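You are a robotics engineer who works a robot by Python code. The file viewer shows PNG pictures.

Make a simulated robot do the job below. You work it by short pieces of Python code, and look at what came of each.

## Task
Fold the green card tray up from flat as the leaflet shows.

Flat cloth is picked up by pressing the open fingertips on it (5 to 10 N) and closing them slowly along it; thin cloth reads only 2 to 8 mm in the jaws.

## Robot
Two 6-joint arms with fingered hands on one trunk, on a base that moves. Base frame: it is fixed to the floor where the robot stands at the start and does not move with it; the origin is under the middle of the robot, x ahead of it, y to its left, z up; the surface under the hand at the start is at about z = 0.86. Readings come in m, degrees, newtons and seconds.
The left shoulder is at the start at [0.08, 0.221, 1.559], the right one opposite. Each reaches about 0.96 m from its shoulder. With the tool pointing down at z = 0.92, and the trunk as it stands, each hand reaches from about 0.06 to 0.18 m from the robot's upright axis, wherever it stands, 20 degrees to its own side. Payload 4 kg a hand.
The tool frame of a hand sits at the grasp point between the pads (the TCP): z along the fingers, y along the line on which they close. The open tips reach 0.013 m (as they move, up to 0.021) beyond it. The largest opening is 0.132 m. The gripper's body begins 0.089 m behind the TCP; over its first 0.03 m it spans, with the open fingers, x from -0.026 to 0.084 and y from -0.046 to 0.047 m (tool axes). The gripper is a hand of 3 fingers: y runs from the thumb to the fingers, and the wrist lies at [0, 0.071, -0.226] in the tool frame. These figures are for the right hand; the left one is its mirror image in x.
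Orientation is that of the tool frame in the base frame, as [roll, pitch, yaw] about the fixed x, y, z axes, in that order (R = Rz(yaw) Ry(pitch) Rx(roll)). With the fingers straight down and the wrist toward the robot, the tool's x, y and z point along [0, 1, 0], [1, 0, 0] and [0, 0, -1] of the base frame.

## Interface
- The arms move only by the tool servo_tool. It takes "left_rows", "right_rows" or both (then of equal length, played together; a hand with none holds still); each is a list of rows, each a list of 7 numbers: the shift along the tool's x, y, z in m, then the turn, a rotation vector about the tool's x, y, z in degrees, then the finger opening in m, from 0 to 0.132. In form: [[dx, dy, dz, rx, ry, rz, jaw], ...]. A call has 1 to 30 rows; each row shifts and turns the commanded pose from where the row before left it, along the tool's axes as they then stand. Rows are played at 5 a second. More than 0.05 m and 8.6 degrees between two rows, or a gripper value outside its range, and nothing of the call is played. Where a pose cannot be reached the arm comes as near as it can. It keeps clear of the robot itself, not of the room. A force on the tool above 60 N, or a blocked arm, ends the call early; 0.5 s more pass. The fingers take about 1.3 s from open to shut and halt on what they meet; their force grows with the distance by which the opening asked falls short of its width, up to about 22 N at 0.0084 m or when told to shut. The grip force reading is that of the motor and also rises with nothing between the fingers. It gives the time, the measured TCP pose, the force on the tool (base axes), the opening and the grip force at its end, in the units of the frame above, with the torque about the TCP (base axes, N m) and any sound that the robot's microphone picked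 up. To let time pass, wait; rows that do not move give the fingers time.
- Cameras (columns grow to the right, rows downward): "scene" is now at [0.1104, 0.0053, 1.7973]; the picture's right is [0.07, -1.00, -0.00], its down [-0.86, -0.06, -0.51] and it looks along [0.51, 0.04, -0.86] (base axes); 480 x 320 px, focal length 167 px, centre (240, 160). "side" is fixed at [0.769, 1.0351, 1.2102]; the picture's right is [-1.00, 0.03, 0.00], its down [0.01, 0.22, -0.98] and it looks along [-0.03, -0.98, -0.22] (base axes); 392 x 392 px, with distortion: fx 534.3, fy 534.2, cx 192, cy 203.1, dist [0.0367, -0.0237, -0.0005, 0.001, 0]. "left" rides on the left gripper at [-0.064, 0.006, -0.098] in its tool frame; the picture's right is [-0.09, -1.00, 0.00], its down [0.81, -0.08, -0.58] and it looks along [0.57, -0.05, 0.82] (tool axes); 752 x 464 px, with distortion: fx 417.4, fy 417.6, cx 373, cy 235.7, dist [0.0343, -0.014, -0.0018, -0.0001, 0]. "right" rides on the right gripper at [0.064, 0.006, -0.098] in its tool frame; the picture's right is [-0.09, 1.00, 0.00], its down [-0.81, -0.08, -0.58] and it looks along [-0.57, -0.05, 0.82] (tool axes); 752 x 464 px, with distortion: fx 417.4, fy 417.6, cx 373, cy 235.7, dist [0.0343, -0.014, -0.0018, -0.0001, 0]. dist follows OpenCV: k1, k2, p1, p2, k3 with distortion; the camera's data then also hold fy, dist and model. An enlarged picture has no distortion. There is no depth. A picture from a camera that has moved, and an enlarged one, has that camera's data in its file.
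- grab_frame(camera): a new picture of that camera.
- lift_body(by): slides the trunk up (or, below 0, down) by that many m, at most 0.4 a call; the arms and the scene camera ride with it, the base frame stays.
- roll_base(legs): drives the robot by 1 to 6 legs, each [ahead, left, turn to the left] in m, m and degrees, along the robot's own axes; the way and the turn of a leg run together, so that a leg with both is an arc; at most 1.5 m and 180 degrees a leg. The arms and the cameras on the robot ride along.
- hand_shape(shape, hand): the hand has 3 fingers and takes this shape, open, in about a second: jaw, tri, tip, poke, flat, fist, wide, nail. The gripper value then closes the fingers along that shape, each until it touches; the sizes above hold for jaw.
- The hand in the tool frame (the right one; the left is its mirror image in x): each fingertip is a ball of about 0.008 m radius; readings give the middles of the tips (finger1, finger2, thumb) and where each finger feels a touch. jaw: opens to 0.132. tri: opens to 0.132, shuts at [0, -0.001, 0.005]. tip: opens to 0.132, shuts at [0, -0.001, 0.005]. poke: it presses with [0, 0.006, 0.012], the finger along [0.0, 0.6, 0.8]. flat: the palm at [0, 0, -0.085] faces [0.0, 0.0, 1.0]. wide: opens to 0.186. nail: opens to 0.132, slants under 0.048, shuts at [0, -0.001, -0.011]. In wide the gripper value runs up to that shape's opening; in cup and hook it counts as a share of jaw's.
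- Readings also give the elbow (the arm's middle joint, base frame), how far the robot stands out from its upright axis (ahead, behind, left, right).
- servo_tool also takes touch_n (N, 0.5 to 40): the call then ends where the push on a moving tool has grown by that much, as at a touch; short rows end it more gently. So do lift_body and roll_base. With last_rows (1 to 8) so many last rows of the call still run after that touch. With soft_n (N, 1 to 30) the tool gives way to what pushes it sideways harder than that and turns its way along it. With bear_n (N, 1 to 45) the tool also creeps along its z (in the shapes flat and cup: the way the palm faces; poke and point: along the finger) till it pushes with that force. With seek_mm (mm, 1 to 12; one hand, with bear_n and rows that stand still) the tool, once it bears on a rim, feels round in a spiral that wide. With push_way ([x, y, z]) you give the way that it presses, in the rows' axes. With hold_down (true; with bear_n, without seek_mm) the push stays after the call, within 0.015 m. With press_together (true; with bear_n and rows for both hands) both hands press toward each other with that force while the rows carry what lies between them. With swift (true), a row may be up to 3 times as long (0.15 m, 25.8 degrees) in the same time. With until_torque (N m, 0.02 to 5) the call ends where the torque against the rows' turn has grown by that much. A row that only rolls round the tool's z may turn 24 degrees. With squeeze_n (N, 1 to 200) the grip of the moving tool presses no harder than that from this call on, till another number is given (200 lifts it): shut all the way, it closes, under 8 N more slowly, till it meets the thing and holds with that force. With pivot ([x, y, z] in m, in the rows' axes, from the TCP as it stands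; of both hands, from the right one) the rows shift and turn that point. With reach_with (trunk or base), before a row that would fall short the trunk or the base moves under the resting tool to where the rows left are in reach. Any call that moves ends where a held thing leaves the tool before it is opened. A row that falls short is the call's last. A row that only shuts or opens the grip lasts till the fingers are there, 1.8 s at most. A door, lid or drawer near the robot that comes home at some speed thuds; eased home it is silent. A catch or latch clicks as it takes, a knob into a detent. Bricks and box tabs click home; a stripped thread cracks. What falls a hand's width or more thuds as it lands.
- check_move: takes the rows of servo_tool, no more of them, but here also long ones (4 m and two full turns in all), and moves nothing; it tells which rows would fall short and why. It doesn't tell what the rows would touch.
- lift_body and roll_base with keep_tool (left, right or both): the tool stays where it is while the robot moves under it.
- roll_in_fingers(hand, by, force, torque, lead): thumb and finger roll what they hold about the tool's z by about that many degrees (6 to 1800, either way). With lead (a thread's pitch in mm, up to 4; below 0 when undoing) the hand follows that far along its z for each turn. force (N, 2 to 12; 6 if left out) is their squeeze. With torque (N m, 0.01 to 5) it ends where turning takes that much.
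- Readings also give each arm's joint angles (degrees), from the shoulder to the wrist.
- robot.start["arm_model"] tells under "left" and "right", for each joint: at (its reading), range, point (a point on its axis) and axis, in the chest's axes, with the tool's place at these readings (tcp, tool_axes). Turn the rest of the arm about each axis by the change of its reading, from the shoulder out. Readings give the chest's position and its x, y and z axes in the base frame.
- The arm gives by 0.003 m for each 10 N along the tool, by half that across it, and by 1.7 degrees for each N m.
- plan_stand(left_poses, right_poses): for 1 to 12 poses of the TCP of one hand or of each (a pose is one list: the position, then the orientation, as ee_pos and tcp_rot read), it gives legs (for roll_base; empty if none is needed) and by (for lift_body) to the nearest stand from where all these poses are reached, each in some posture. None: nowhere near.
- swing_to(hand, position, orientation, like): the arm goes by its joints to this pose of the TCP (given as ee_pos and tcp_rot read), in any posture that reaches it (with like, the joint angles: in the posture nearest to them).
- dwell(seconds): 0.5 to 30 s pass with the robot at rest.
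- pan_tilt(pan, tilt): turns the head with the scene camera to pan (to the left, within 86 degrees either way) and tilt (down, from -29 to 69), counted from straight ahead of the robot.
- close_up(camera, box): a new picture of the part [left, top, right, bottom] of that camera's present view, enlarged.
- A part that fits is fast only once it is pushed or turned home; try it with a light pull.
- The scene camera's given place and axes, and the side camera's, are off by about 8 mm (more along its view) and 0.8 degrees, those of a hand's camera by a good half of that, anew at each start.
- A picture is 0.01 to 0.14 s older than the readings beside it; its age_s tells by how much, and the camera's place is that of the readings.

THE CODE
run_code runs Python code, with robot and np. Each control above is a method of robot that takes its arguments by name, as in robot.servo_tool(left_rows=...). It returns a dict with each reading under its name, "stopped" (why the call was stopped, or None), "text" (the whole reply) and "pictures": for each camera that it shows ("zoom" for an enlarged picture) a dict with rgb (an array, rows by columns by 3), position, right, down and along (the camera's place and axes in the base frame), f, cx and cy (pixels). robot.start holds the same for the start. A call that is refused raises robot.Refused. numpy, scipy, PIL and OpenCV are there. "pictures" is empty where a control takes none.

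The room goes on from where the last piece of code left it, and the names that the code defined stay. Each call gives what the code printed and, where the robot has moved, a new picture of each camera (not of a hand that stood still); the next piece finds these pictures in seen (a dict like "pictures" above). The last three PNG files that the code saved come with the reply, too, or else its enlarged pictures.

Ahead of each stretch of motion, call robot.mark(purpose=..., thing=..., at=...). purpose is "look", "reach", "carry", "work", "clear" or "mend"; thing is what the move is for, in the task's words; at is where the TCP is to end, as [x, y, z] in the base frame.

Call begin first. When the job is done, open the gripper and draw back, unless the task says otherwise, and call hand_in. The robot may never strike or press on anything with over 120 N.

Request:
begin()

```text
The code runs in /workdir/runs/start0.
time_s: 0.0
left_ee_pos: [0.647, 0.2172, 0.9851]
left_tcp_rot: [-179.8, 0.0, 89.9]
left_contact_force: [0.1, 0.1, 1.0]
left_moment: [-0.03, -0.02, 0.0]
left_width: 0.1321
left_finger_force: 0.0
left_shape: jaw
left_fingertips: [[-0.0127, 0.0747, 0.0061], [0.0121, 0.0734, 0.0047], [-0.0003, -0.075, 0.0042]]
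left_joint angles: [-0.3, 53.1, 0.0, 17.3, 0.2, -110.2, 0.3]
left_elbow: [0.4028, 0.2204, 1.3618]
right_ee_pos: [0.6379, -0.2428, 0.9855]
right_tcp_rot: [-179.9, 0.0, 89.9]
right_contact_force: [-0.1, 0.0, 0.1]
right_moment: [-0.05, 0.02, 0.01]
right_width: 0.1319
right_finger_force: 0.0
right_shape: jaw
right_fingertips: [[0.0119, 0.0739, 0.0053], [-0.0119, 0.0741, 0.0053], [-0.0007, -0.0751, 0.0031]]
right_joint angles: [1.9, 47.2, 0.0, 29.1, -1.3, -116.1, -2.0]
right_elbow: [0.3804, -0.2314, 1.3315]
trunk travel left (down, up): [-0.811, 0.029]
robot x, y, heading: [-0.001, 0.0034, -0.1]
stands out: [0.772, 0.29, 0.293, 0.295]
chest position: [0.006, -0.0, 1.5595]
chest axes: [[1.0, 0.0, -0.004], [0.0, 1.0, 0.0001], [0.004, -0.0001, 1.0]]
head pan, tilt: [4.2, 58.8]
at 0 s; pictures: scene, right, left, side
```

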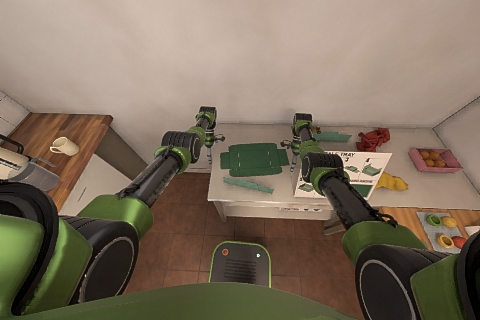

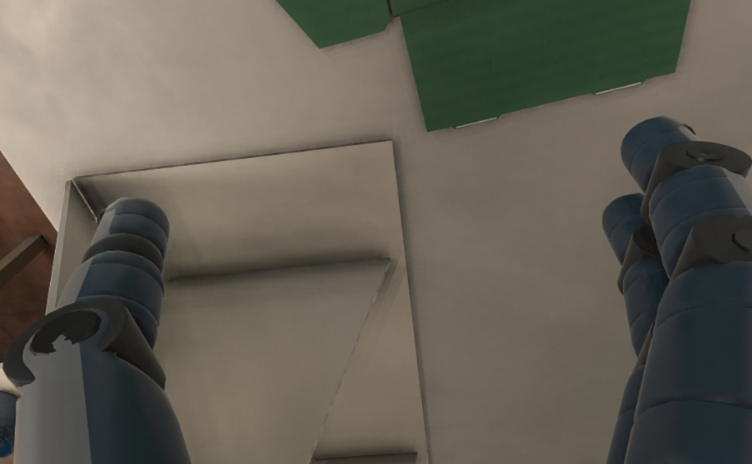

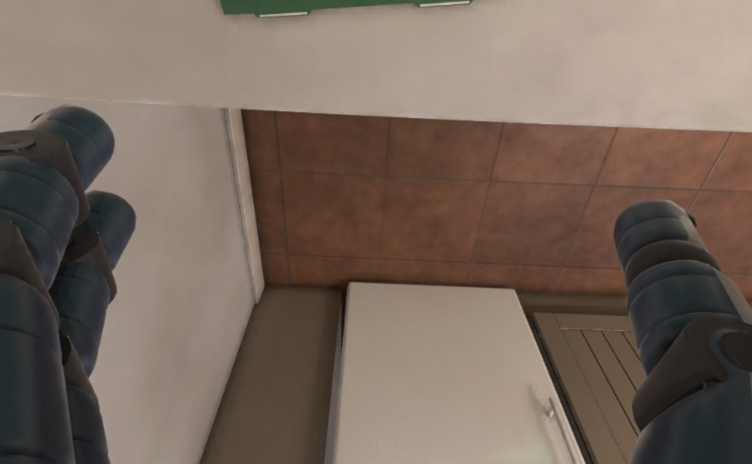

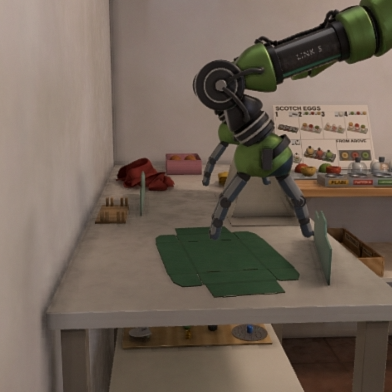

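```python
from PIL import Image
def save(p,name,scale=1):
    im=Image.fromarray(p['rgb'])
    if scale!=1: im=im.resize((int(im.width*scale),int(im.height*scale)),Image.LANCZOS)
    im.save(name)
r=robot.close_up(camera='scene',box=[290,140,400,210]); z1=r['pictures']['zoom']; save(z1,'z1.png')
print({k:v for k,v in z1.items() if k!='rgb'}, z1['rgb'].shape)
r=robot.close_up(camera='scene',box=[205,130,305,200]); z2=r['pictures']['zoom']; save(z2,'z2.png')
print({k:v for k,v in z2.items() if k!='rgb'}, z2['rgb'].shape)
r=robot.close_up(camera='side',box=[140,190,340,320]); z3=r['pictures']['zoom']; save(z3,'z3.png')
print({k:v for k,v in z3.items() if k!='rgb'}, z3['rgb'].shape)
print(robot.start.keys())
```

```text
{'position': array([0.1104, 0.0053, 1.7973]), 'right': array([ 7.300e-02, -9.973e-01, -4.000e-04]), 'down': array([-0.8551, -0.0624, -0.5147]), 'along': array([ 0.5133,  0.0379, -0.8574]), 'f': 728.2, 'cx': -218.2, 'cy': 94.5, 'age_s': 0.112} (320, 480, 3)
{'position': array([0.1104, 0.0053, 1.7973]), 'right': array([ 7.300e-02, -9.973e-01, -4.000e-04]), 'down': array([-0.8551, -0.0624, -0.5147]), 'along': array([ 0.5133,  0.0379, -0.8574]), 'f': 762.9, 'cx': 171.4, 'cy': 137.1, 'age_s': 0.112} (320, 480, 3)
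{'position': array([0.769 , 1.0351, 1.2102]), 'right': array([-0.9997,  0.0257,  0.    ]), 'down': array([ 0.0056,  0.2176, -0.976 ]), 'along': array([-0.025 , -0.9757, -0.2177]), 'f': 1050.2, 'cx': 102.1, 'cy': 94.0, 'age_s': 0.124} (392, 392, 3)
dict_keys(['stopped', 'text', 'time_s', 'left_ee_pos', 'left_tcp_rot', 'left_contact_force', 'left_moment', 'left_width', 'left_finger_force', 'left_shape', 'left_fingertips', 'left_joint angles', 'left_elbow', 'right_ee_pos', 'right_tcp_rot', 'right_contact_force', 'right_moment', 'right_width', 'right_finger_force', 'right_shape', 'right_fingertips', 'right_joint angles', 'right_elbow', 'trunk travel left (down, up)', 'robot x, y, heading', 'stands out', 'chest position', 'chest axes', 'head pan, tilt', 'pictures', 'arm_model'])
at 0 s; pictures: z1.png, z2.png, z3.png
```

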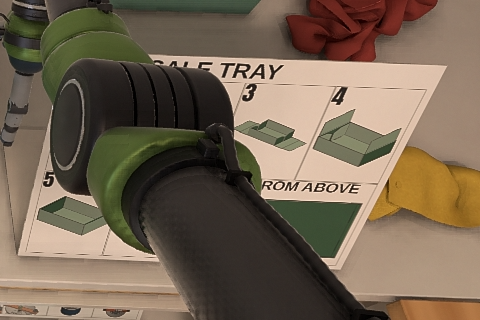

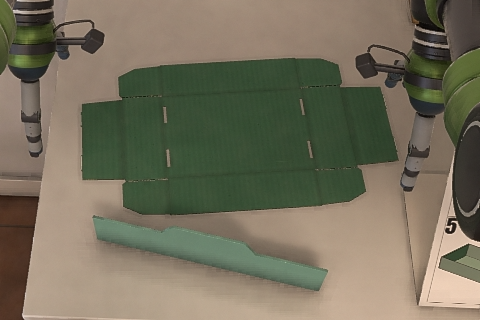

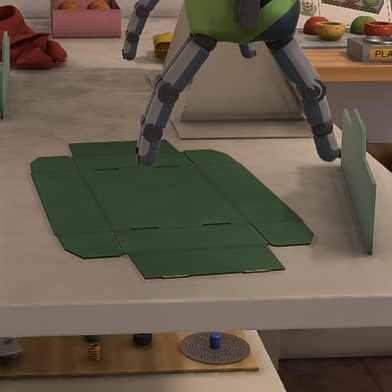

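```python
def zoom(cam,box,name,scale=1):
    r=robot.close_up(camera=cam,box=box); z=r['pictures']['zoom']; save(z,name,scale); return z
z1=zoom('scene',[330,150,395,193],'z1.png',2)
z2=zoom('scene',[215,135,295,188],'z2.png',2)
z3=zoom('scene',[280,110,400,190],'z3.png',2)
print(robot.start['arm_model'])
print(robot.start['text'])
```

```text
{'left': {'at': [-0.25, 53.14, 0.0, 17.29, 0.17, -110.25, 0.26], 'range': [[-107.0, 107.0], [-66.0, 124.0], [0.0, 0.0], [2.0, 147.0], [-164.0, 164.0], [-115.0, 115.0], [-172.0, 172.0]], 'point': [[0.0734, 0.2209, 0.104], [0.0738, 0.2209, 0.0004], [0.1641, 0.2205, -0.0667], [0.3974, 0.2195, -0.1929], [0.488, 0.2191, -0.265], [0.7075, 0.2181, -0.342], [0.6629, 0.2181, -0.396]], 'axis': [[-0.004, 0.0001, 1.0], [-0.0045, -1.0, 0.0], [0.0, 0.0, 0.0], [-0.0045, -1.0, 0.0], [-0.9435, 0.0042, 0.3313], [-0.0035, -1.0, 0.0028], [0.6374, 0.0, 0.7705]], 'slides': [False, False, False, False, False, False, False], 'tcp': [0.6384, 0.2181, -0.5681], 'tool_axes': [[0.0, 1.0, 0.0], [1.0, 0.0, 0.007], [0.007, 0.0, -1.0]]}, 'right': {'at': [1.87, 47.2, 0.0, 29.08, -1.33, -116.13, -2.02], 'range': [[-107.0, 107.0], [-66.0, 124.0], [0.0, 0.0], [2.0, 147.0], [-164.0, 164.0], [-115.0, 115.0], [-172.0, 172.0]], 'point': [[0.0734, -0.2207, 0.1041], [0.0738, -0.2207, 0.0005], [0.1566, -0.2234, -0.0757], [0.3755, -0.2306, -0.2253], [0.473, -0.2338, -0.2877], [0.699, -0.2411, -0.342], [0.6544, -0.2411, -0.3959]], 'axis': [[0.004, -0.0001, -1.0], [-0.0326, -0.9995, -0.0001], [0.0, 0.0, 0.0], [-0.0326, -0.9995, -0.0001], [0.9719, -0.0317, -0.2332], [-0.0272, -0.9994, 0.0225], [-0.6379, 0.0, -0.7701]], 'slides': [False, False, False, False, False, False, False], 'tcp': [0.6298, -0.2411, -0.568], 'tool_axes': [[0.0, 1.0, 0.0], [1.0, 0.0, 0.0064], [0.0064, 0.0,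 -1.0]]}}
time_s: 0.0
left_ee_pos: [0.647, 0.2172, 0.9851]
left_tcp_rot: [-179.8, 0.0, 89.9]
left_contact_force: [0.1, 0.1, 1.0]
left_moment: [-0.03, -0.02, 0.0]
left_width: 0.1321
left_finger_force: 0.0
left_shape: jaw
left_fingertips: [[-0.0127, 0.0747, 0.0061], [0.0121, 0.0734, 0.0047], [-0.0003, -0.075, 0.0042]]
left_joint angles: [-0.3, 53.1, 0.0, 17.3, 0.2, -110.2, 0.3]
left_elbow: [0.4028, 0.2204, 1.3618]
right_ee_pos: [0.6379, -0.2428, 0.9855]
right_tcp_rot: [-179.9, 0.0, 89.9]
right_contact_force: [-0.1, 0.0, 0.1]
right_moment: [-0.05, 0.02, 0.01]
right_width: 0.1319
right_finger_force: 0.0
right_shape: jaw
right_fingertips: [[0.0119, 0.0739, 0.0053], [-0.0119, 0.0741, 0.0053], [-0.0007, -0.0751, 0.0031]]
right_joint angles: [1.9, 47.2, 0.0, 29.1, -1.3, -116.1, -2.0]
right_elbow: [0.3804, -0.2314, 1.3315]
trunk travel left (down, up): [-0.811, 0.029]
robot x, y, heading: [-0.001, 0.0034, -0.1]
stands out: [0.772, 0.29, 0.293, 0.295]
chest position: [0.006, -0.0, 1.5595]
chest axes: [[1.0, 0.0, -0.004], [0.0, 1.0, 0.0001], [0.004, -0.0001, 1.0]]
head pan, tilt: [4.2, 58.8]
at 0 s; pictures: z1.png, z2.png, z3.png
```

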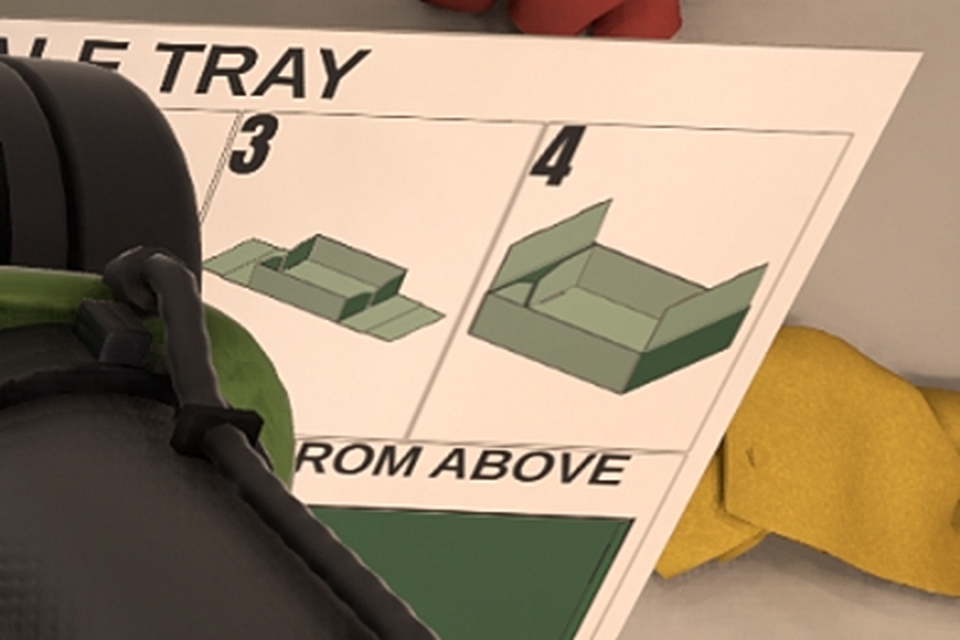

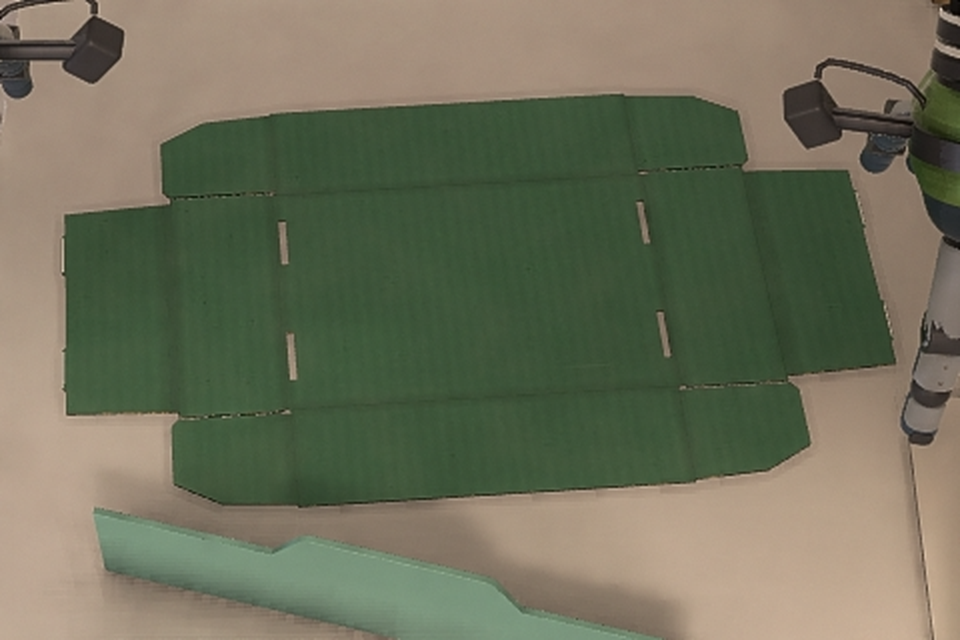

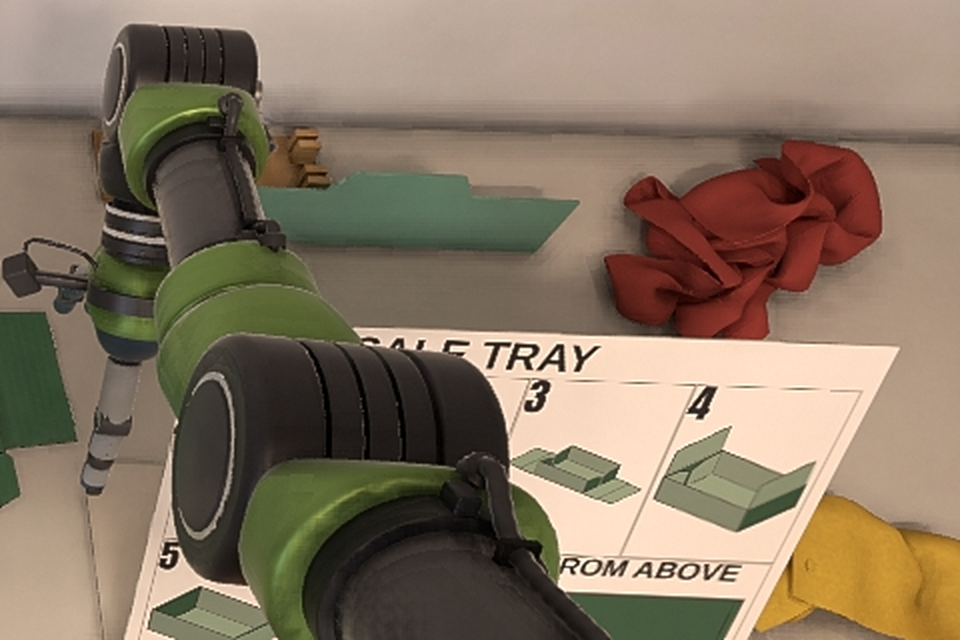

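```python
import cv2
def ray(p,u,v):
    f=p['f']; fy=p.get('fy',f)
    if 'dist' in p and p['dist'] is not None:
        K=np.array([[f,0,p['cx']],[0,fy,p['cy']],[0,0,1]])
        x,y=cv2.undistortPoints(np.array([[[u,v]]],float),K,np.array(p['dist'],float))[0,0]
    else:
        x=(u-p['cx'])/f; y=(v-p['cy'])/fy
    d=x*np.array(p['right'])+y*np.array(p['down'])+np.array(p['along'])
    return np.array(p['position']),d/np.linalg.norm(d)
def onz(p,u,v,z):
    o,d=ray(p,u,v); return o+d*(z-o[2])/d[2]
def proj(p,P):
    P=np.atleast_2d(P)-np.array(p['position'])
    c=np.stack([P@np.array(p['right']),P@np.array(p['down']),P@np.array(p['along'])],1)
    f=p['f']; fy=p.get('fy',f)
    if 'dist' in p and p['dist'] is not None:
        K=np.array([[f,0,p['cx']],[0,fy,p['cy']],[0,0,1]])
        return cv2.projectPoints(c,np.zeros(3),np.zeros(3),K,np.array(p['dist'],float))[0][:,0]
    return np.stack([p['cx']+f*c[:,0]/c[:,2],p['cy']+fy*c[:,1]/c[:,2]],1)
def tri(*obs):
    A=np.zeros((3,3));b=np.zeros(3)
    for p,u,v in obs:
        o,d=ray(p,u,v); M=np.eye(3)-np.outer(d,d); A+=M;b+=M@o
    X=np.linalg.solve(A,b)
    e=[np.linalg.norm(np.cross(X-ray(p,u,v)[0],ray(p,u,v)[1])) for p,u,v in obs]
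    return X,e
np.set_printoptions(precision=4,suppress=True,linewidth=160)
pts={'L far':(65,214),'L near':(67,415),'R far':(849,170),'R near':(895,364),
'base FL':(275,195),'base NL':(291,410),'base FR':(638,173),'base NR':(680,386),
'wall far L':(271,114),'wall far R':(623,94),'wall near L':(299,506),'wall near R':(694,482),
'earFL out':(163,198),'earFL a':(161,144),'earFL b':(207,123),'earNL':(173,421),'earNL a':(174,485),'earNL b':(222,504),
'earFR':(747,165),'earFR a':(738,111),'earFR b':(695,97),'earNR':(799,386),'earNR a':(810,444),'earNR b':(770,470),
'crease L far':(170,205),'crease L near':(178,414),'crease R far':(745,171),'crease R near':(789,376),
'slotL1a':(282,222),'slotL1b':(285,264),'slotL2a':(290,334),'slotL2b':(294,379),
'slotR1a':(641,201),'slotR1b':(647,243),'slotR2a':(660,311),'slotR2b':(667,357),
'div bottom L':(106,570),}
for k,(u,v) in pts.items(): print(k,onz(z2,u/2,v/2,0.862))
zs=zoom('side',[145,215,310,310],'z3.png',2.5)
for c in ['right','left']:
    p=robot.start['pictures'][c]; print({k:v for k,v in p.items() if k!='rgb'})
print(zs['rgb'].shape)
zs2=zoom('side',[290,190,360,300],'z2.png',2)
```

```text
L far [0.718 0.182 0.862]
L near [0.5921 0.164  0.862 ]
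R far [ 0.7801 -0.2575  0.862 ]
R near [ 0.6549 -0.2735  0.862 ]
base FL [0.7394 0.0658 0.862 ]
base NL [0.6037 0.0465 0.862 ]
base FR [ 0.7693 -0.1381  0.862 ]
base NR [ 0.6331 -0.1585  0.862 ]
wall far L [0.7954 0.0726 0.862 ]
wall far R [ 0.8245 -0.1302  0.862 ]
wall near L [0.5485 0.0382 0.862 ]
wall near R [ 0.5769 -0.1643  0.862 ]
earFL out [0.7328 0.1284 0.862 ]
earFL a [0.7696 0.1336 0.862 ]
earFL b [0.7863 0.1088 0.862 ]
earNL [0.5927 0.1079 0.862 ]
earNL a [0.5557 0.1035 0.862 ]
earNL b [0.5467 0.0778 0.862 ]
earFR [ 0.7793 -0.1999  0.862 ]
earFR a [ 0.8171 -0.1963  0.862 ]
earFR b [ 0.8254 -0.1718  0.862 ]
earNR [ 0.6377 -0.2216  0.862 ]
earNR a [ 0.6034 -0.2254  0.862 ]
earNR b [ 0.5867 -0.2038  0.862 ]
crease L far [0.7283 0.124  0.862 ]
crease L near [0.597  0.1057 0.862 ]
crease R far [ 0.7751 -0.1986  0.862 ]
crease R near [ 0.6434 -0.2166  0.862 ]
slotL1a [0.7215 0.0605 0.862 ]
slotL1b [0.6941 0.0567 0.862 ]
slotL2a [0.6499 0.0506 0.862 ]
slotL2b [0.6224 0.0463 0.862 ]
slotR1a [ 0.7503 -0.1395  0.862 ]
slotR1b [ 0.7224 -0.1425  0.862 ]
slotR2a [ 0.6789 -0.1488  0.862 ]
slotR2b [ 0.6504 -0.152   0.862 ]
div bottom L [0.506  0.1327 0.862 ]
{'position': array([ 0.6442, -0.1773,  1.0824]), 'right': array([ 0.9957, -0.0923, -0.0026]), 'down': array([-0.0741, -0.8148,  0.575 ]), 'along': array([-0.0552, -0.5724, -0.8181]), 'f': 417.4, 'cx': 373.0, 'cy': 235.7, 'fy': 417.6, 'dist': array([ 0.0343, -0.014 , -0.0018, -0.0001,  0.    ]), 'model': 'radial', 'age_s': 0.108}
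{'position': array([0.6506, 0.1539, 1.0828]), 'right': array([-0.9958, -0.092 ,  0.0018]), 'down': array([-0.0742,  0.8144,  0.5756]), 'along': array([-0.0544,  0.5731, -0.8177]), 'f': 417.4, 'cx': 373.0, 'cy': 235.7, 'fy': 417.6, 'dist': array([ 0.0343, -0.014 , -0.0018, -0.0001,  0.    ]), 'model': 'radial', 'age_s': 0.125}
(392, 392, 3)
at 0 s; pictures: z3.png, z2.png
```

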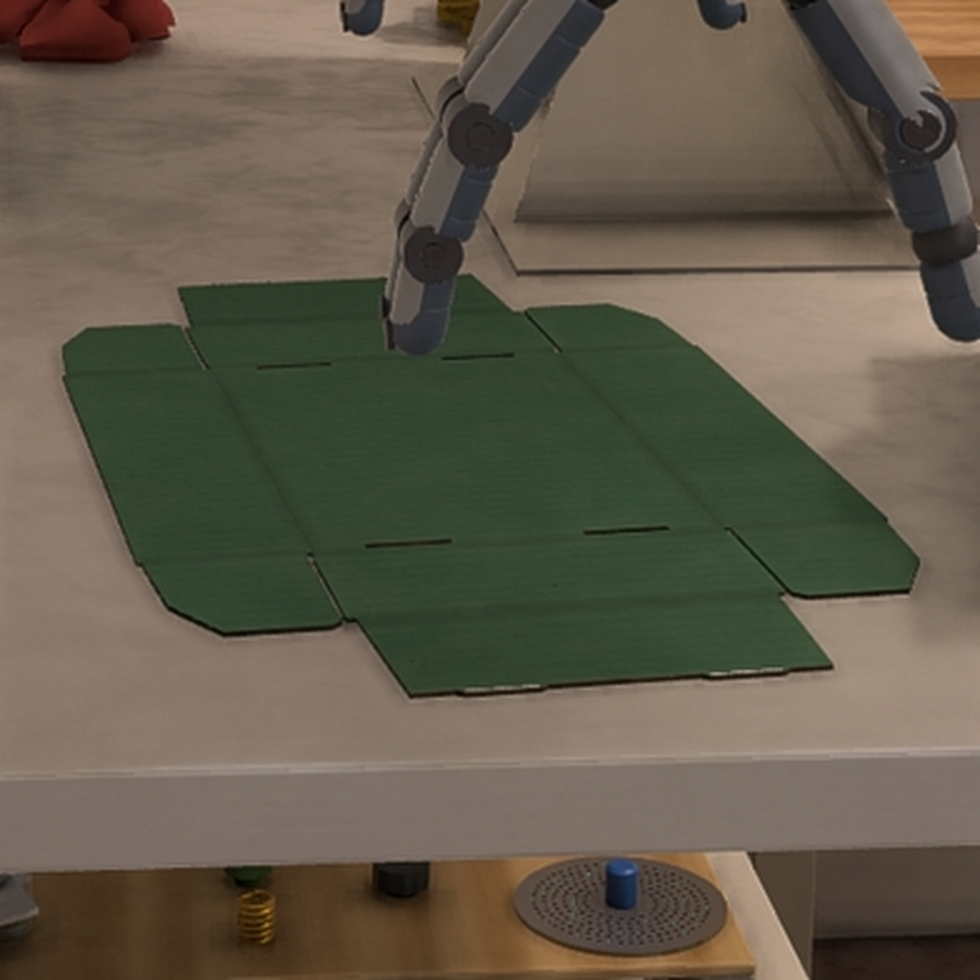

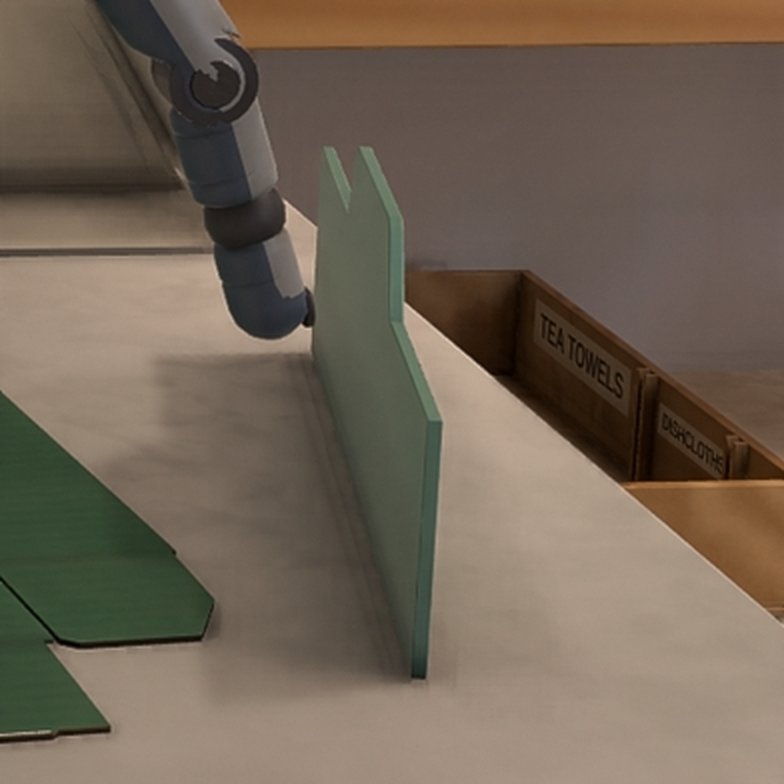

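```python
a=zoom('side',[200,265,300,305],'a.png',2.5)
b=zoom('right',[380,0,720,150],'b.png',1.5)
c=zoom('side',[150,255,215,300],'c.png',2.5)
```

```text
at 0 s; pictures: a.png, b.png, c.png
```

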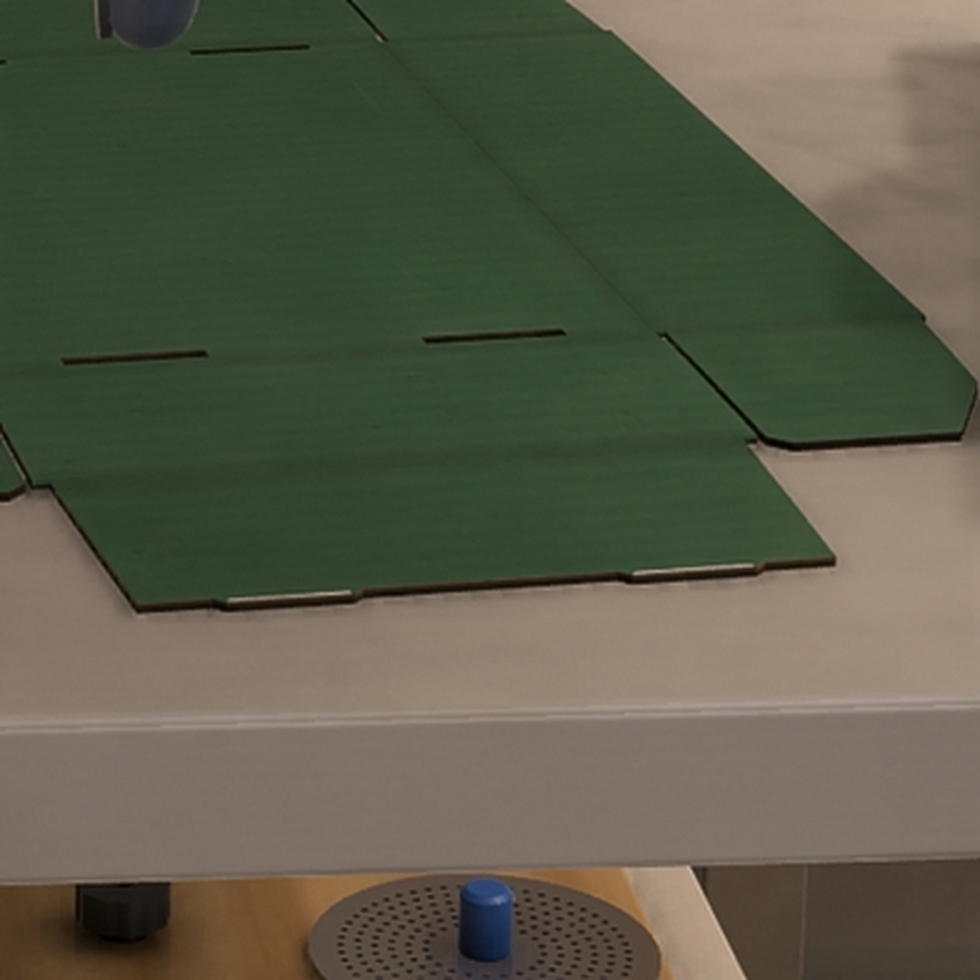

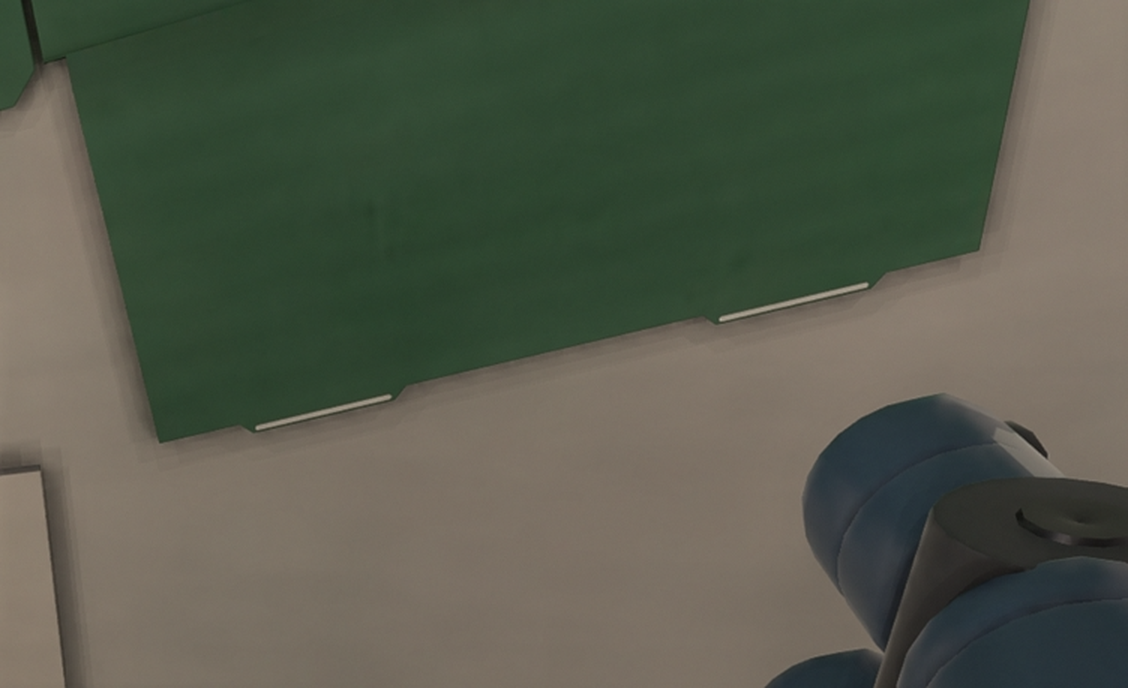

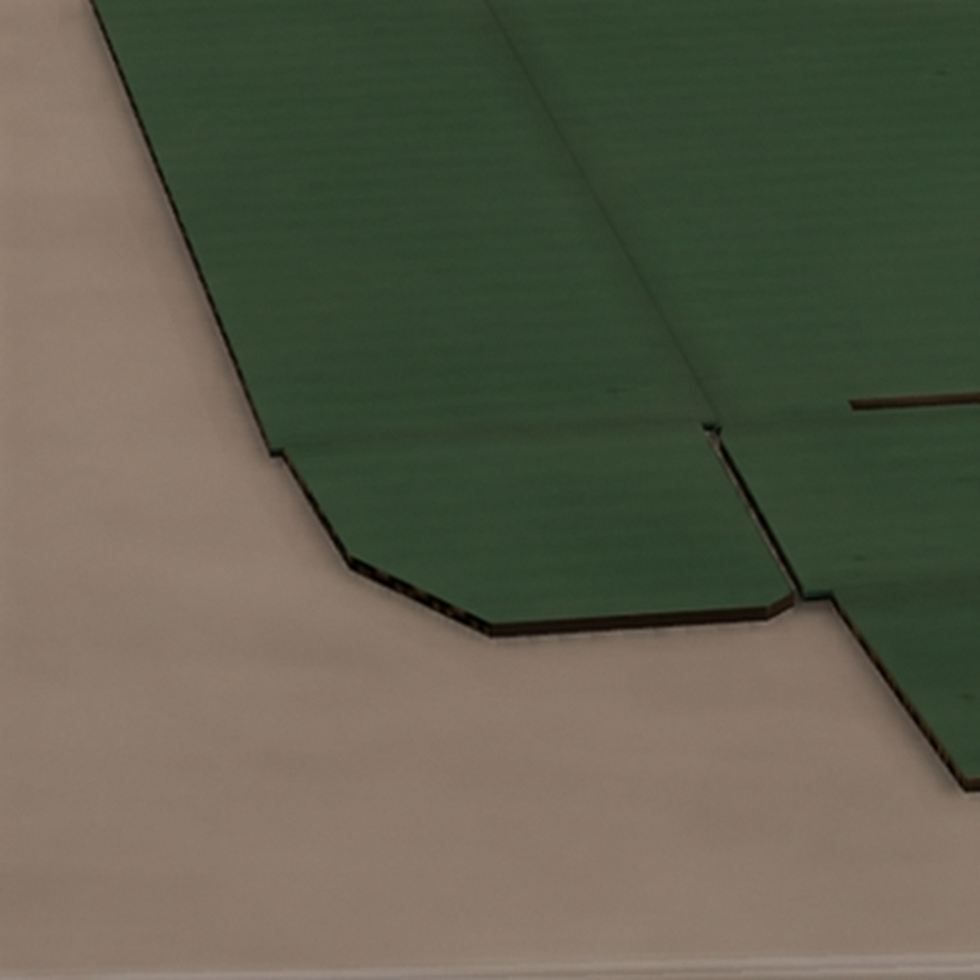

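```python
from scipy.optimize import least_squares
from scipy.spatial.transform import Rotation as Rot
P0=robot.start['pictures']
# card frame: u = across (away from robot), v = along (to the left)
def cardpts(q):
    cx,cy,cz,th,W,L,H,E,O,I,Wi,Ls,s1,s2=q
    d={}
    for sn,sv in (('L',1),('R',-1)):
        for fn,su in (('F',1),('N',-1)):
            d['tip'+fn+sn]=(su*Wi/2,sv*(L/2+O+I))
            d['cr'+fn+sn]=(su*Wi/2,sv*(L/2+O))
            d['base'+fn+sn]=(su*W/2,sv*L/2)
            d['wall'+fn+sn]=(su*(W/2+H),sv*L/2)
            d['so'+fn+sn]=(su*s2,sv*Ls/2)
            d['si'+fn+sn]=(su*s1,sv*Ls/2)
    c,s=np.cos(th),np.sin(th)
    return {k:np.array([cx+c*u-s*v,cy+s*u+c*v,cz]) for k,(u,v) in d.items()}
obs={'scene':(z2,2,{'tipFL':(65,214),'tipNL':(67,415),'tipFR':(849,170),'tipNR':(895,364),'baseFL':(275,195),'baseNL':(291,410),'baseFR':(638,173),'baseNR':(680,386),
'wallFL':(271,114),'wallFR':(623,94),'wallNL':(299,506),'wallNR':(694,482),'crFL':(170,205),'crNL':(178,414),'crNR':(789,376),
'soFL':(282,222),'siFL':(285,264),'siNL':(290,334),'soNL':(294,379),'soFR':(641,201),'siFR':(647,243),'siNR':(660,311),'soNR':(667,357)}),
'side':(zs,2.5,{'tipFL':(411,693),'tipNL':(833,664),'tipFR':(179,288),'tipNR':(470,274),'baseFL':(309,555),'baseNL':(728,528),'baseFR':(207,368),'baseNR':(558,351),
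'wallFL':(135,562),'wallNL':(887,518),'wallFR':(63,376),'wallNR':(697,346),'crFL':(356,619),'crNL':(780,596),
'soFL':(366,546),'siFL':(451,541),'siNL':(584,533),'soNL':(668,528),'soFR':(258,367),'siFR':(330,364),'siNR':(443,358),'soNR':(513,355)}),
'right':(P0['right'],1,{'tipNR':(427.5,131.5),'tipFR':(675,72),'crNR':(399,16)}),
'left':(P0['left'],1,{'tipFL':(224,14)})}
def adj(p,e):
    R=Rot.from_rotvec(e[3:6]).as_matrix(); q=dict(p)
    q['position']=np.array(p['position'])+e[:3]
    for k in('right','down','along'): q[k]=R@np.array(p[k])
    return q
names=list(obs)
def res(x):
    C=cardpts(x[:14]); r=[]
    for i,n in enumerate(names):
        p,s,o=obs[n]; e=x[14+6*i:20+6*i]; pp=adj(p,e)
        for k,uv in o.items(): r+=list((proj(pp,C[k])[0]-(np.array(uv)+0.5)/s+0.5)/0.8)
        sp,sr=(0.005,0.008) if i<2 else (0.003,0.005)
        r+=list(e[:3]/sp)+list(e[3:]/sr)
    r.append((x[2]-0.862)/0.005)
    return np.array(r)
x0=np.r_[0.686,-0.046,0.862,0.14,0.138,0.207,0.056,0.06,0.06,0.058,0.127,0.2,0.022,0.05,np.zeros(24)]
S=least_squares(res,x0); x=S.x
print(x[:14],np.degrees(x[3])); print(x[14:].reshape(4,6)); print(np.abs(S.fun).max(),np.sqrt(np.mean(S.fun**2)))
print(np.sqrt(np.diag(np.linalg.inv(S.jac.T@S.jac)))[:4])
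E={n:x[14+6*i:20+6*i] for i,n in enumerate(names)}
for k,v in cardpts(x[:14]).items(): print(k,v)
a=zoom('scene',[210,160,330,240],'a.png',2)
b=zoom('side',[200,150,392,342],'b.png',2.5)
```

```text
[ 0.6888 -0.0381  0.8593  0.1567  0.1383  0.2064  0.0556  3.5712  0.06    0.0591  0.1282  0.2018  0.0222  0.0502] 8.978295811817029
[[ 0.0033 -0.0005  0.0019 -0.0006  0.0035  0.0155]
 [ 0.0044 -0.0014 -0.0027 -0.0009  0.0034  0.0028]
 [-0.0026 -0.0008  0.0011 -0.0003  0.004  -0.0018]
 [-0.0002  0.0015  0.0002  0.0009  0.0001  0.0003]]
4.44680326533728 1.054190685730727
Traceback (most recent call last):
  File "code5", line 45, in <module>
    print(np.sqrt(np.diag(np.linalg.inv(S.jac.T@S.jac)))[:4])
                          ~~~~~~~~~~~~~^^^^^^^^^^^^^^^
numpy.linalg.LinAlgError: Singular matrix
at 0 s; pictures: none, as the robot has not moved
```

```python
E={n:x[14+6*i:20+6*i] for i,n in enumerate(names)}
card0=x[:14].copy()
for k,v in cardpts(card0).items(): print(k,v)
a=zoom('scene',[210,160,330,240],'a.png',2)
b=zoom('side',[200,150,392,342],'b.png',2.5)
```

```text
tipFL [0.7174 0.1915 0.8593]
crFL [0.7266 0.1331 0.8593]
baseFL [0.741  0.0746 0.8593]
wallFL [0.7959 0.0833 0.8593]
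soFL [0.7226 0.0694 0.8593]
siFL [0.6949 0.065  0.8593]
tipNL [0.5908 0.1715 0.8593]
crNL [0.6    0.1131 0.8593]
baseNL [0.6044 0.0531 0.8593]
wallNL [0.5495 0.0444 0.8593]
soNL [0.6235 0.0537 0.8593]
siNL [0.6512 0.0581 0.8593]
tipFR [ 0.7868 -0.2477  0.8593]
crFR [ 0.7775 -0.1893  0.8593]
baseFR [ 0.7732 -0.1293  0.8593]
wallFR [ 0.8281 -0.1206  0.8593]
soFR [ 0.7541 -0.1299  0.8593]
siFR [ 0.7264 -0.1343  0.8593]
tipNR [ 0.6602 -0.2677  0.8593]
crNR [ 0.6509 -0.2093  0.8593]
baseNR [ 0.6366 -0.1508  0.8593]
wallNR [ 0.5817 -0.1595  0.8593]
soNR [ 0.655  -0.1456  0.8593]
siNR [ 0.6826 -0.1412  0.8593]
at 0 s; pictures: a.png, b.png
```

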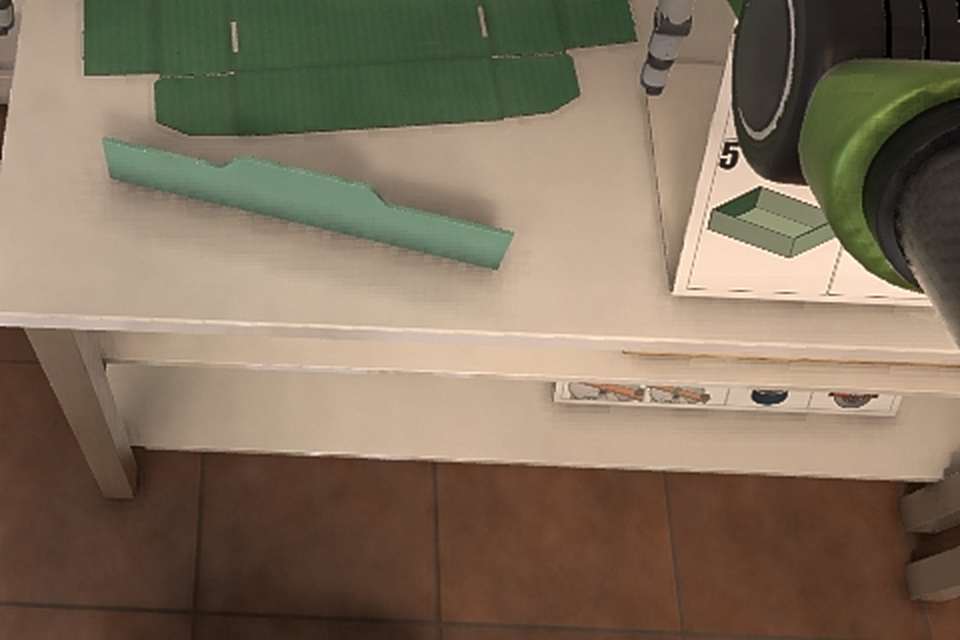

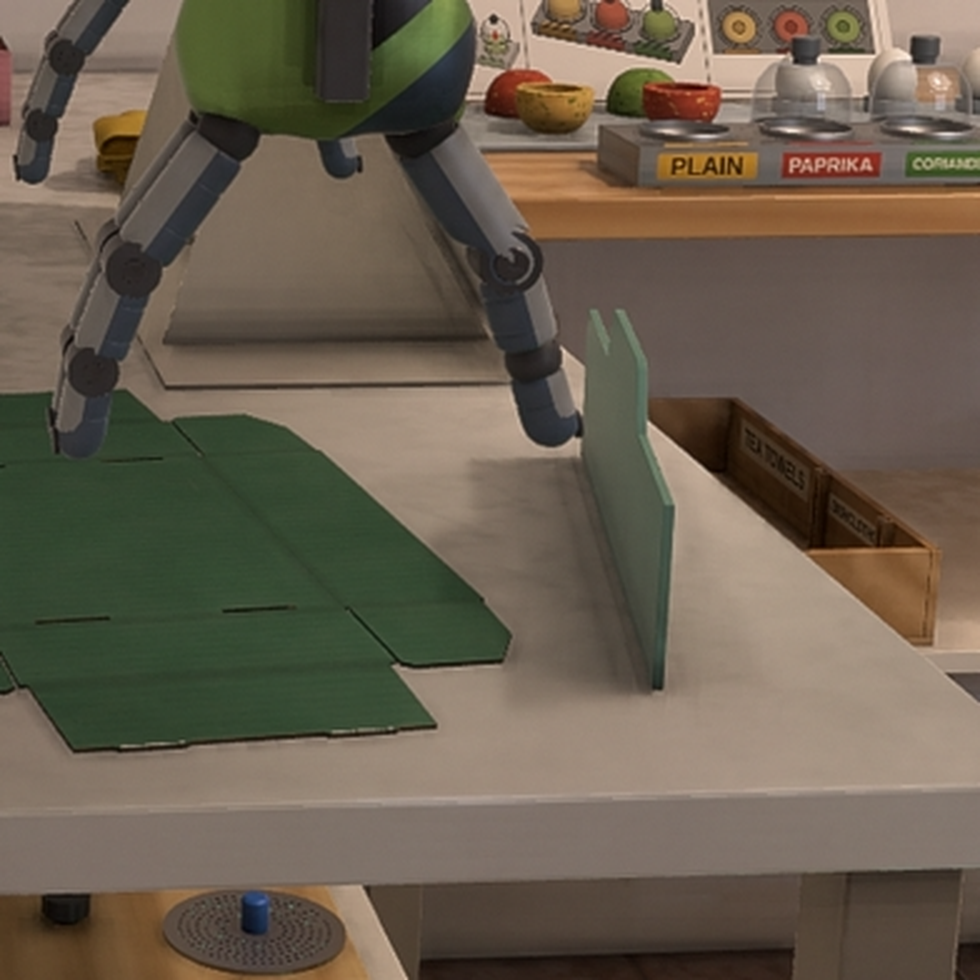

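```python
A=adj(a,E['scene']); B=adj(b,E['side'])
ZT=0.8575
print('div bl',onz(A,109/2,177/2,ZT),'br',onz(A,498/2,269/2,ZT))
print('div tl',tri((A,103/2,138/2),(B,668/2.5,505/2.5)))
print('div tr',tri((A,514/2,233/2),(B,594/2.5,311/2.5)))
print('div hump l',tri((A,237/2,157/2),(B,642/2.5,362/2.5)))
print('div hump r',tri((A,368/2,184/2),(B,620/2.5,311/2.5)))
print('stand near-left',onz(A,672/2,294/2,ZT),'far-left',onz(adj(P0['right'],E['right']),392,140,ZT+.002),onz(adj(P0['right'],E['right']),75,177,ZT+.002))
print('table near-left',onz(A,0,312/2,ZT),onz(A,26/2,0,ZT),onz(A,900/2,348/2,ZT))
Sc=adj(P0['scene'],E['scene'])
print('table back',onz(Sc,250,124,ZT),onz(Sc,218,124,ZT))
# leaflet top edge: assume the stand's left side at y=-0.30
for (u,v) in [(391.5,153.4),(325,151)]:
    o,d=ray(Sc,u,v)
    for zz in (1.0,1.05,1.1): print((u,v),o+d*(zz-o[2])/d[2])
print('leaflet bottom right',onz(Sc,367.5,199,ZT))
AM=robot.start['arm_model']
chestR=np.array(robot.start['chest axes']).T; chestP=np.array(robot.start['chest position'])
def fk(h,q,full=False):
    m=AM[h]; R=np.eye(3); t=np.zeros(3); pts=[]
    for i in range(7):
        ax=np.array(m['axis'][i]); p=np.array(m['point'][i]); pts.append(R@p+t)
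        if not ax.any(): continue
        Ri=Rot.from_rotvec(ax/np.linalg.norm(ax)*np.radians(q[i]-m['at'][i])).as_matrix()
        t=R@(p-Ri@p)+t; R=R@Ri
    P=chestR@(R@np.array(m['tcp'])+t)+chestP; RR=chestR@R@np.array(m['tool_axes']).T
    if full: return P,RR,[chestR@p+chestP for p in pts]
    return P,RR
for h in('left','right'): print(fk(h,robot.start[h+'_joint angles'],True))
```

```text
div bl [0.5074 0.1399 0.8575] br [ 0.4604 -0.1542  0.8575]
div tl (array([0.5084, 0.1386, 0.9257]), [np.float64(2.1136529699682892e-05), np.float64(2.1136529699735486e-05)])
div tr (array([ 0.4616, -0.1537,  0.9252]), [np.float64(0.0007974159118308498), np.float64(0.0007974159118307623)])
div hump l (array([0.4918, 0.0402, 0.9508]), [np.float64(0.0008111173934526292), np.float64(0.0008111173934525486)])
div hump r (array([ 0.4783, -0.0503,  0.9499]), [np.float64(0.0009723931929010438), np.float64(0.0009723931929010736)])
stand near-left [ 0.4527 -0.2798  0.8575] far-left [ 0.6422 -0.2702  0.8595] [ 0.4534 -0.277   0.8595]
table near-left [0.3963 0.2036 0.8575] [0.6568 0.2295 0.8575] [ 0.4271 -0.4382  0.8575]
table back [0.9934 0.0074 0.8575] [0.9721 0.2475 0.8575]
(391.5, 153.4) [ 0.7079 -0.8104  1.    ]
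(391.5, 153.4) [ 0.6707 -0.7594  1.05  ]
(391.5, 153.4) [ 0.6335 -0.7084  1.1   ]
(325, 151) [ 0.6911 -0.4352  1.    ]
(325, 151) [ 0.655  -0.4077  1.05  ]
(325, 151) [ 0.6189 -0.3801  1.1   ]
leaflet bottom right [ 0.4767 -0.7007  0.8575]
(array([0.642 , 0.2176, 0.9885]), array([[ 0.0002,  1.    ,  0.0033],
       [ 1.    , -0.0002,  0.0001],
       [ 0.0001,  0.0033, -1.    ]]), [array([0.0798, 0.2209, 1.6632]), array([0.0798, 0.2209, 1.5596]), array([0.1698, 0.2204, 1.4921]), array([0.4025, 0.2192, 1.3648]), array([0.4928, 0.2188, 1.2923]), array([0.7119, 0.2176, 1.2143]), array([0.6671, 0.2176, 1.1605])])
(array([ 0.6338, -0.2412,  0.989 ]), array([[ 0.0009,  1.    ,  0.0033],
       [ 1.    , -0.0009,  0.0004],
       [ 0.0004,  0.0033, -1.    ]]), [array([ 0.0798, -0.2207,  1.6633]), array([ 0.0798, -0.2207,  1.5597]), array([ 0.1623, -0.2234,  1.4832]), array([ 0.3806, -0.2307,  1.3327]), array([ 0.4779, -0.234 ,  1.2699]), array([ 0.7037, -0.2414,  1.2148]), array([ 0.6589, -0.2413,  1.161 ])])
at 0 s; pictures: none, as the robot has not moved
```

```python
TH=card0[3]; C0=np.array([card0[0],card0[1],0.0])
def Rz(a): return Rot.from_euler('z',a,degrees=True).as_matrix()
def Rx(a): return Rot.from_euler('x',a,degrees=True).as_matrix()
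def Ry(a): return Rot.from_euler('y',a,degrees=True).as_matrix()
R0=np.array([[0,1,0],[1,0,0],[0,0,-1.]]).T
def W(u,v,z): return C0+Rz(np.degrees(TH))@np.array([u,v,0])+np.array([0,0,ZT+z])
def ori(yaw,tilt=0,side=0):
    # yaw: direction of tool y (thumb->fingers) from the card's u axis; tilt about tool x; side about tool y
    return Rz(np.degrees(TH)+yaw)@R0@Rx(tilt)@Ry(side)
IDX=[0,1,3,4,5,6]
def wrap(a): return (a+180)%360-180
def ik_all(h,P,R,off=np.zeros(3)):
    # numeric, several seeds; off = shift of the chest
    m=AM[h]; out=[]
    for s5,s6,s7 in [(0,-70,0),(0,-50,150),(0,-50,-150),(60,-80,70),(-60,-80,-70),(60,-80,-70),(-60,-80,70),(150,50,0),(-150,50,0),(100,60,90),(-100,60,-90),(100,60,-90),(-100,60,90)]:
        q=ik(h,P,R,[0,45,0,50,s5,s6,s7],off)
        if q is not None and not any(np.abs(q-o).max()<1 for o in out): out.append(q)
    return out
def ik(h,P,R,seed,off=np.zeros(3)):
    m=AM[h]; q=np.array(seed,float)
    for it in range(40):
        p,r,pts=fk(h,q,True)
        e=np.r_[P-off-p,0.3*Rot.from_matrix(R@r.T).as_rotvec()]
        if np.linalg.norm(e)<2e-4:
            q=wrap(q); return q
        J=np.zeros((6,6)); Rr=np.eye(3); k=0
        for i in range(7):
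            ax=np.array(m['axis'][i])
            if not ax.any(): continue
            ax=ax/np.linalg.norm(ax); w=chestR@Rr@ax
            J[:,k]=np.r_[np.cross(w,p-pts[i]),0.3*w]; k+=1
            Rr=Rr@Rot.from_rotvec(ax*np.radians(q[i]-m['at'][i])).as_matrix()
        dq=np.linalg.solve(J.T@J+1e-4*np.eye(6),J.T@e); dq*=min(1,0.5/np.abs(dq).max())
        q[IDX]+=np.degrees(dq); q[3]=max(q[3],1)
    return None
def margin(h,q):
    rg=np.array(AM[h]['range']); return min(min(q[i]-rg[i,0],rg[i,1]-q[i]) for i in IDX)
import time; t0=time.time()
for off in ([0.06,0,-0.12],[0.06,0,-0.25]):
  print('off',off)
  for h,P in (('right',W(0.11,-0.04,0.01)),('right',W(-0.11,-0.04,0.01)),('left',W(0,0.06,0.01))):
    for yaw in (0,45,90,135,180,-135,-90,-45):
        s=[q for q in ik_all(h,P,ori(yaw),np.array(off))]
        print(h,P.round(2),yaw,[(q.round().astype(int).tolist(),round(margin(h,q))) for q in s if margin(h,q)>-25])
print(time.time()-t0)
```

```text
off [0.06, 0, -0.12]
right [ 0.8  -0.06  0.87] 0 []
right [ 0.8  -0.06  0.87] 45 []
right [ 0.8  -0.06  0.87] 90 []
right [ 0.8  -0.06  0.87] 135 []
right [ 0.8  -0.06  0.87] 180 [([-14, 43, 0, 37, -5, -40, -172], 0), ([-14, 43, 0, 37, 175, 40, 8], -11)]
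right [ 0.8  -0.06  0.87] -135 [([-9, 52, 0, 19, 38, -47, 115], 17), ([-9, 52, 0, 19, -142, 47, -65], 17)]
right [ 0.8  -0.06  0.87] -90 []
right [ 0.8  -0.06  0.87] -45 []
right [ 0.59 -0.09  0.87] 0 [([-15, 25, 0, 68, 5, -132, 8], -17), ([-15, 25, 0, 68, -175, 132, -172], -17)]
right [ 0.59 -0.09  0.87] 45 [([-21, 22, 0, 72, -26, -126, -43], -11), ([-21, 22, 0, 72, 154, 126, 137], -11)]
right [ 0.59 -0.09  0.87] 90 [([-24, 15, 0, 82, -40, -105, -83], 10), ([-24, 15, 0, 82, 140, 105, 97], 10)]
right [ 0.59 -0.09  0.87] 135 [([-23, 7, 0, 93, -34, -79, -120], 36), ([-23, 7, 0, 93, 146, 79, 60], 18)]
right [ 0.59 -0.09  0.87] 180 [([-17, 2, 0, 99, -6, -61, -171], 1), ([-17, 2, 0, 99, 174, 61, 9], -10)]
right [ 0.59 -0.09  0.87] -135 [([-10, 5, 0, 96, 28, -72, 134], 38), ([-10, 5, 0, 96, -152, 72, -46], 12)]
right [ 0.59 -0.09  0.87] -90 [([-7, 12, 0, 86, 40, -98, 94], 17), ([-7, 12, 0, 86, -140, 98, -86], 17)]
right [ 0.59 -0.09  0.87] -45 [([-10, 20, 0, 74, 32, -121, 56], -6), ([-10, 20, 0, 74, -148, 121, -124], -6)]
left [0.68 0.02 0.87] 0 []
left [0.68 0.02 0.87] 45 [([-14, 38, 0, 45, 37, -99, 69], 16), ([-14, 38, 0, 45, -143, 99, -111], 16)]
left [0.68 0.02 0.87] 90 [([-14, 26, 0, 65, 37, -77, 109], 38), ([-14, 27, 0, 65, -143, 77, -71], 21)]
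left [0.68 0.02 0.87] 135 [([-18, 20, 0, 75, 14, -57, 159], 13), ([-18, 20, 0, 75, -166, 57, -21], -2)]
left [0.68 0.02 0.87] 180 [([-24, 21, 0, 73, -24, -62, -142], 30), ([-24, 21, 0, 73, 156, 62, 38], 8)]
left [0.68 0.02 0.87] -135 [([-27, 30, 0, 60, -40, -84, -97], 31), ([-27, 30, 0, 60, 140, 84, 83], 24)]
left [0.68 0.02 0.87] -90 [([-26, 43, 0, 37, -33, -103, -56], 12), ([-26, 43, 0, 37, 147, 103, 124], 12)]
left [0.68 0.02 0.87] -45 []
off [0.06, 0, -0.25]
right [ 0.8  -0.06  0.87] 0 []
right [ 0.8  -0.06  0.87] 45 []
right [ 0.8  -0.06  0.87] 90 []
right [ 0.8  -0.06  0.87] 135 [([-18, 46, 0, 53, -33, -76, -124], 39), ([-18, 46, 0, 53, 147, 76, 56], 17)]
right [ 0.8  -0.06  0.87] 180 [([-14, 40, 0, 64, -4, -64, -174], -2), ([-14, 40, 0, 64, 176, 64, 6], -12)]
right [ 0.8  -0.06  0.87] -135 [([-9, 44, 0, 57, 28, -72, 134], 38), ([-9, 44, 0, 57, -152, 72, -46], 12)]
right [ 0.8  -0.06  0.87] -90 [([-8, 59, 0, 28, 40, -88, 87], 26), ([-8, 59, 0, 27, -140, 88, -93], 24)]
right [ 0.8  -0.06  0.87] -45 []
right [ 0.59 -0.09  0.87] 0 []
right [ 0.59 -0.09  0.87] 45 []
right [ 0.59 -0.09  0.87] 90 [([-24, 19, 0, 99, -46, -120, -98], -5), ([-24, 19, 0, 99, 134, 120, 82], -5)]
right [ 0.59 -0.09  0.87] 135 [([-23, 11, 0, 110, -34, -97, -132], 18), ([-23, 11, 0, 110, 146, 96, 48], 18)]
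right [ 0.59 -0.09  0.87] 180 [([-17, 7, 0, 115, -5, -83, -173], -1), ([-17, 7, 0, 115, 175, 83, 7], -11)]
right [ 0.59 -0.09  0.87] -135 [([-10, 10, 0, 112, 27, -91, 143], 24), ([-10, 10, 0, 112, -153, 91, -37], 11)]
right [ 0.59 -0.09  0.87] -90 [([-7, 17, 0, 102, 44, -113, 108], 2), ([-7, 17, 0, 102, -136, 113, -72], 2)]
right [ 0.59 -0.09  0.87] -45 [([-10, 24, 0, 92, 43, -137, 72], -22), ([-10, 24, 0, 92, -137, 137, -108], -22)]
left [0.68 0.02 0.87] 0 [([-17, 46, 0, 54, 23, -134, 37], -19), ([-17, 46, 0, 54, -157, 134, -143], -19)]
left [0.68 0.02 0.87] 45 [([-14, 38, 0, 68, 42, -116, 83], -1), ([-14, 38, 0, 68, -138, 116, -97], -1)]
left [0.68 0.02 0.87] 90 [([-14, 29, 0, 84, 36, -93, 121], 22), ([-14, 29, 0, 84, -144, 93, -59], 20)]
left [0.68 0.02 0.87] 135 [([-18, 23, 0, 92, 12, -77, 164], 8), ([-18, 23, 0, 92, -168, 77, -16], -4)]
left [0.68 0.02 0.87] 180 [([-24, 24, 0, 91, -21, -80, -150], 22), ([-24, 24, 0, 91, 159, 81, 30], 5)]
left [0.68 0.02 0.87] -135 [([-27, 31, 0, 79, -40, -100, -110], 15), ([-27, 31, 0, 79, 140, 100, 70], 15)]
left [0.68 0.02 0.87] -90 [([-26, 40, 0, 63, -39, -123, -71], -8), ([-26, 40, 0, 63, 141, 123, 109], -8)]
left [0.68 0.02 0.87] -45 [([-22, 47, 0, 51, -13, -137, -20], -22), ([-22, 47, 0, 51, 167, 137, 160], -22)]
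16.50687289237976
at 0 s; pictures: none, as the robot has not moved
```

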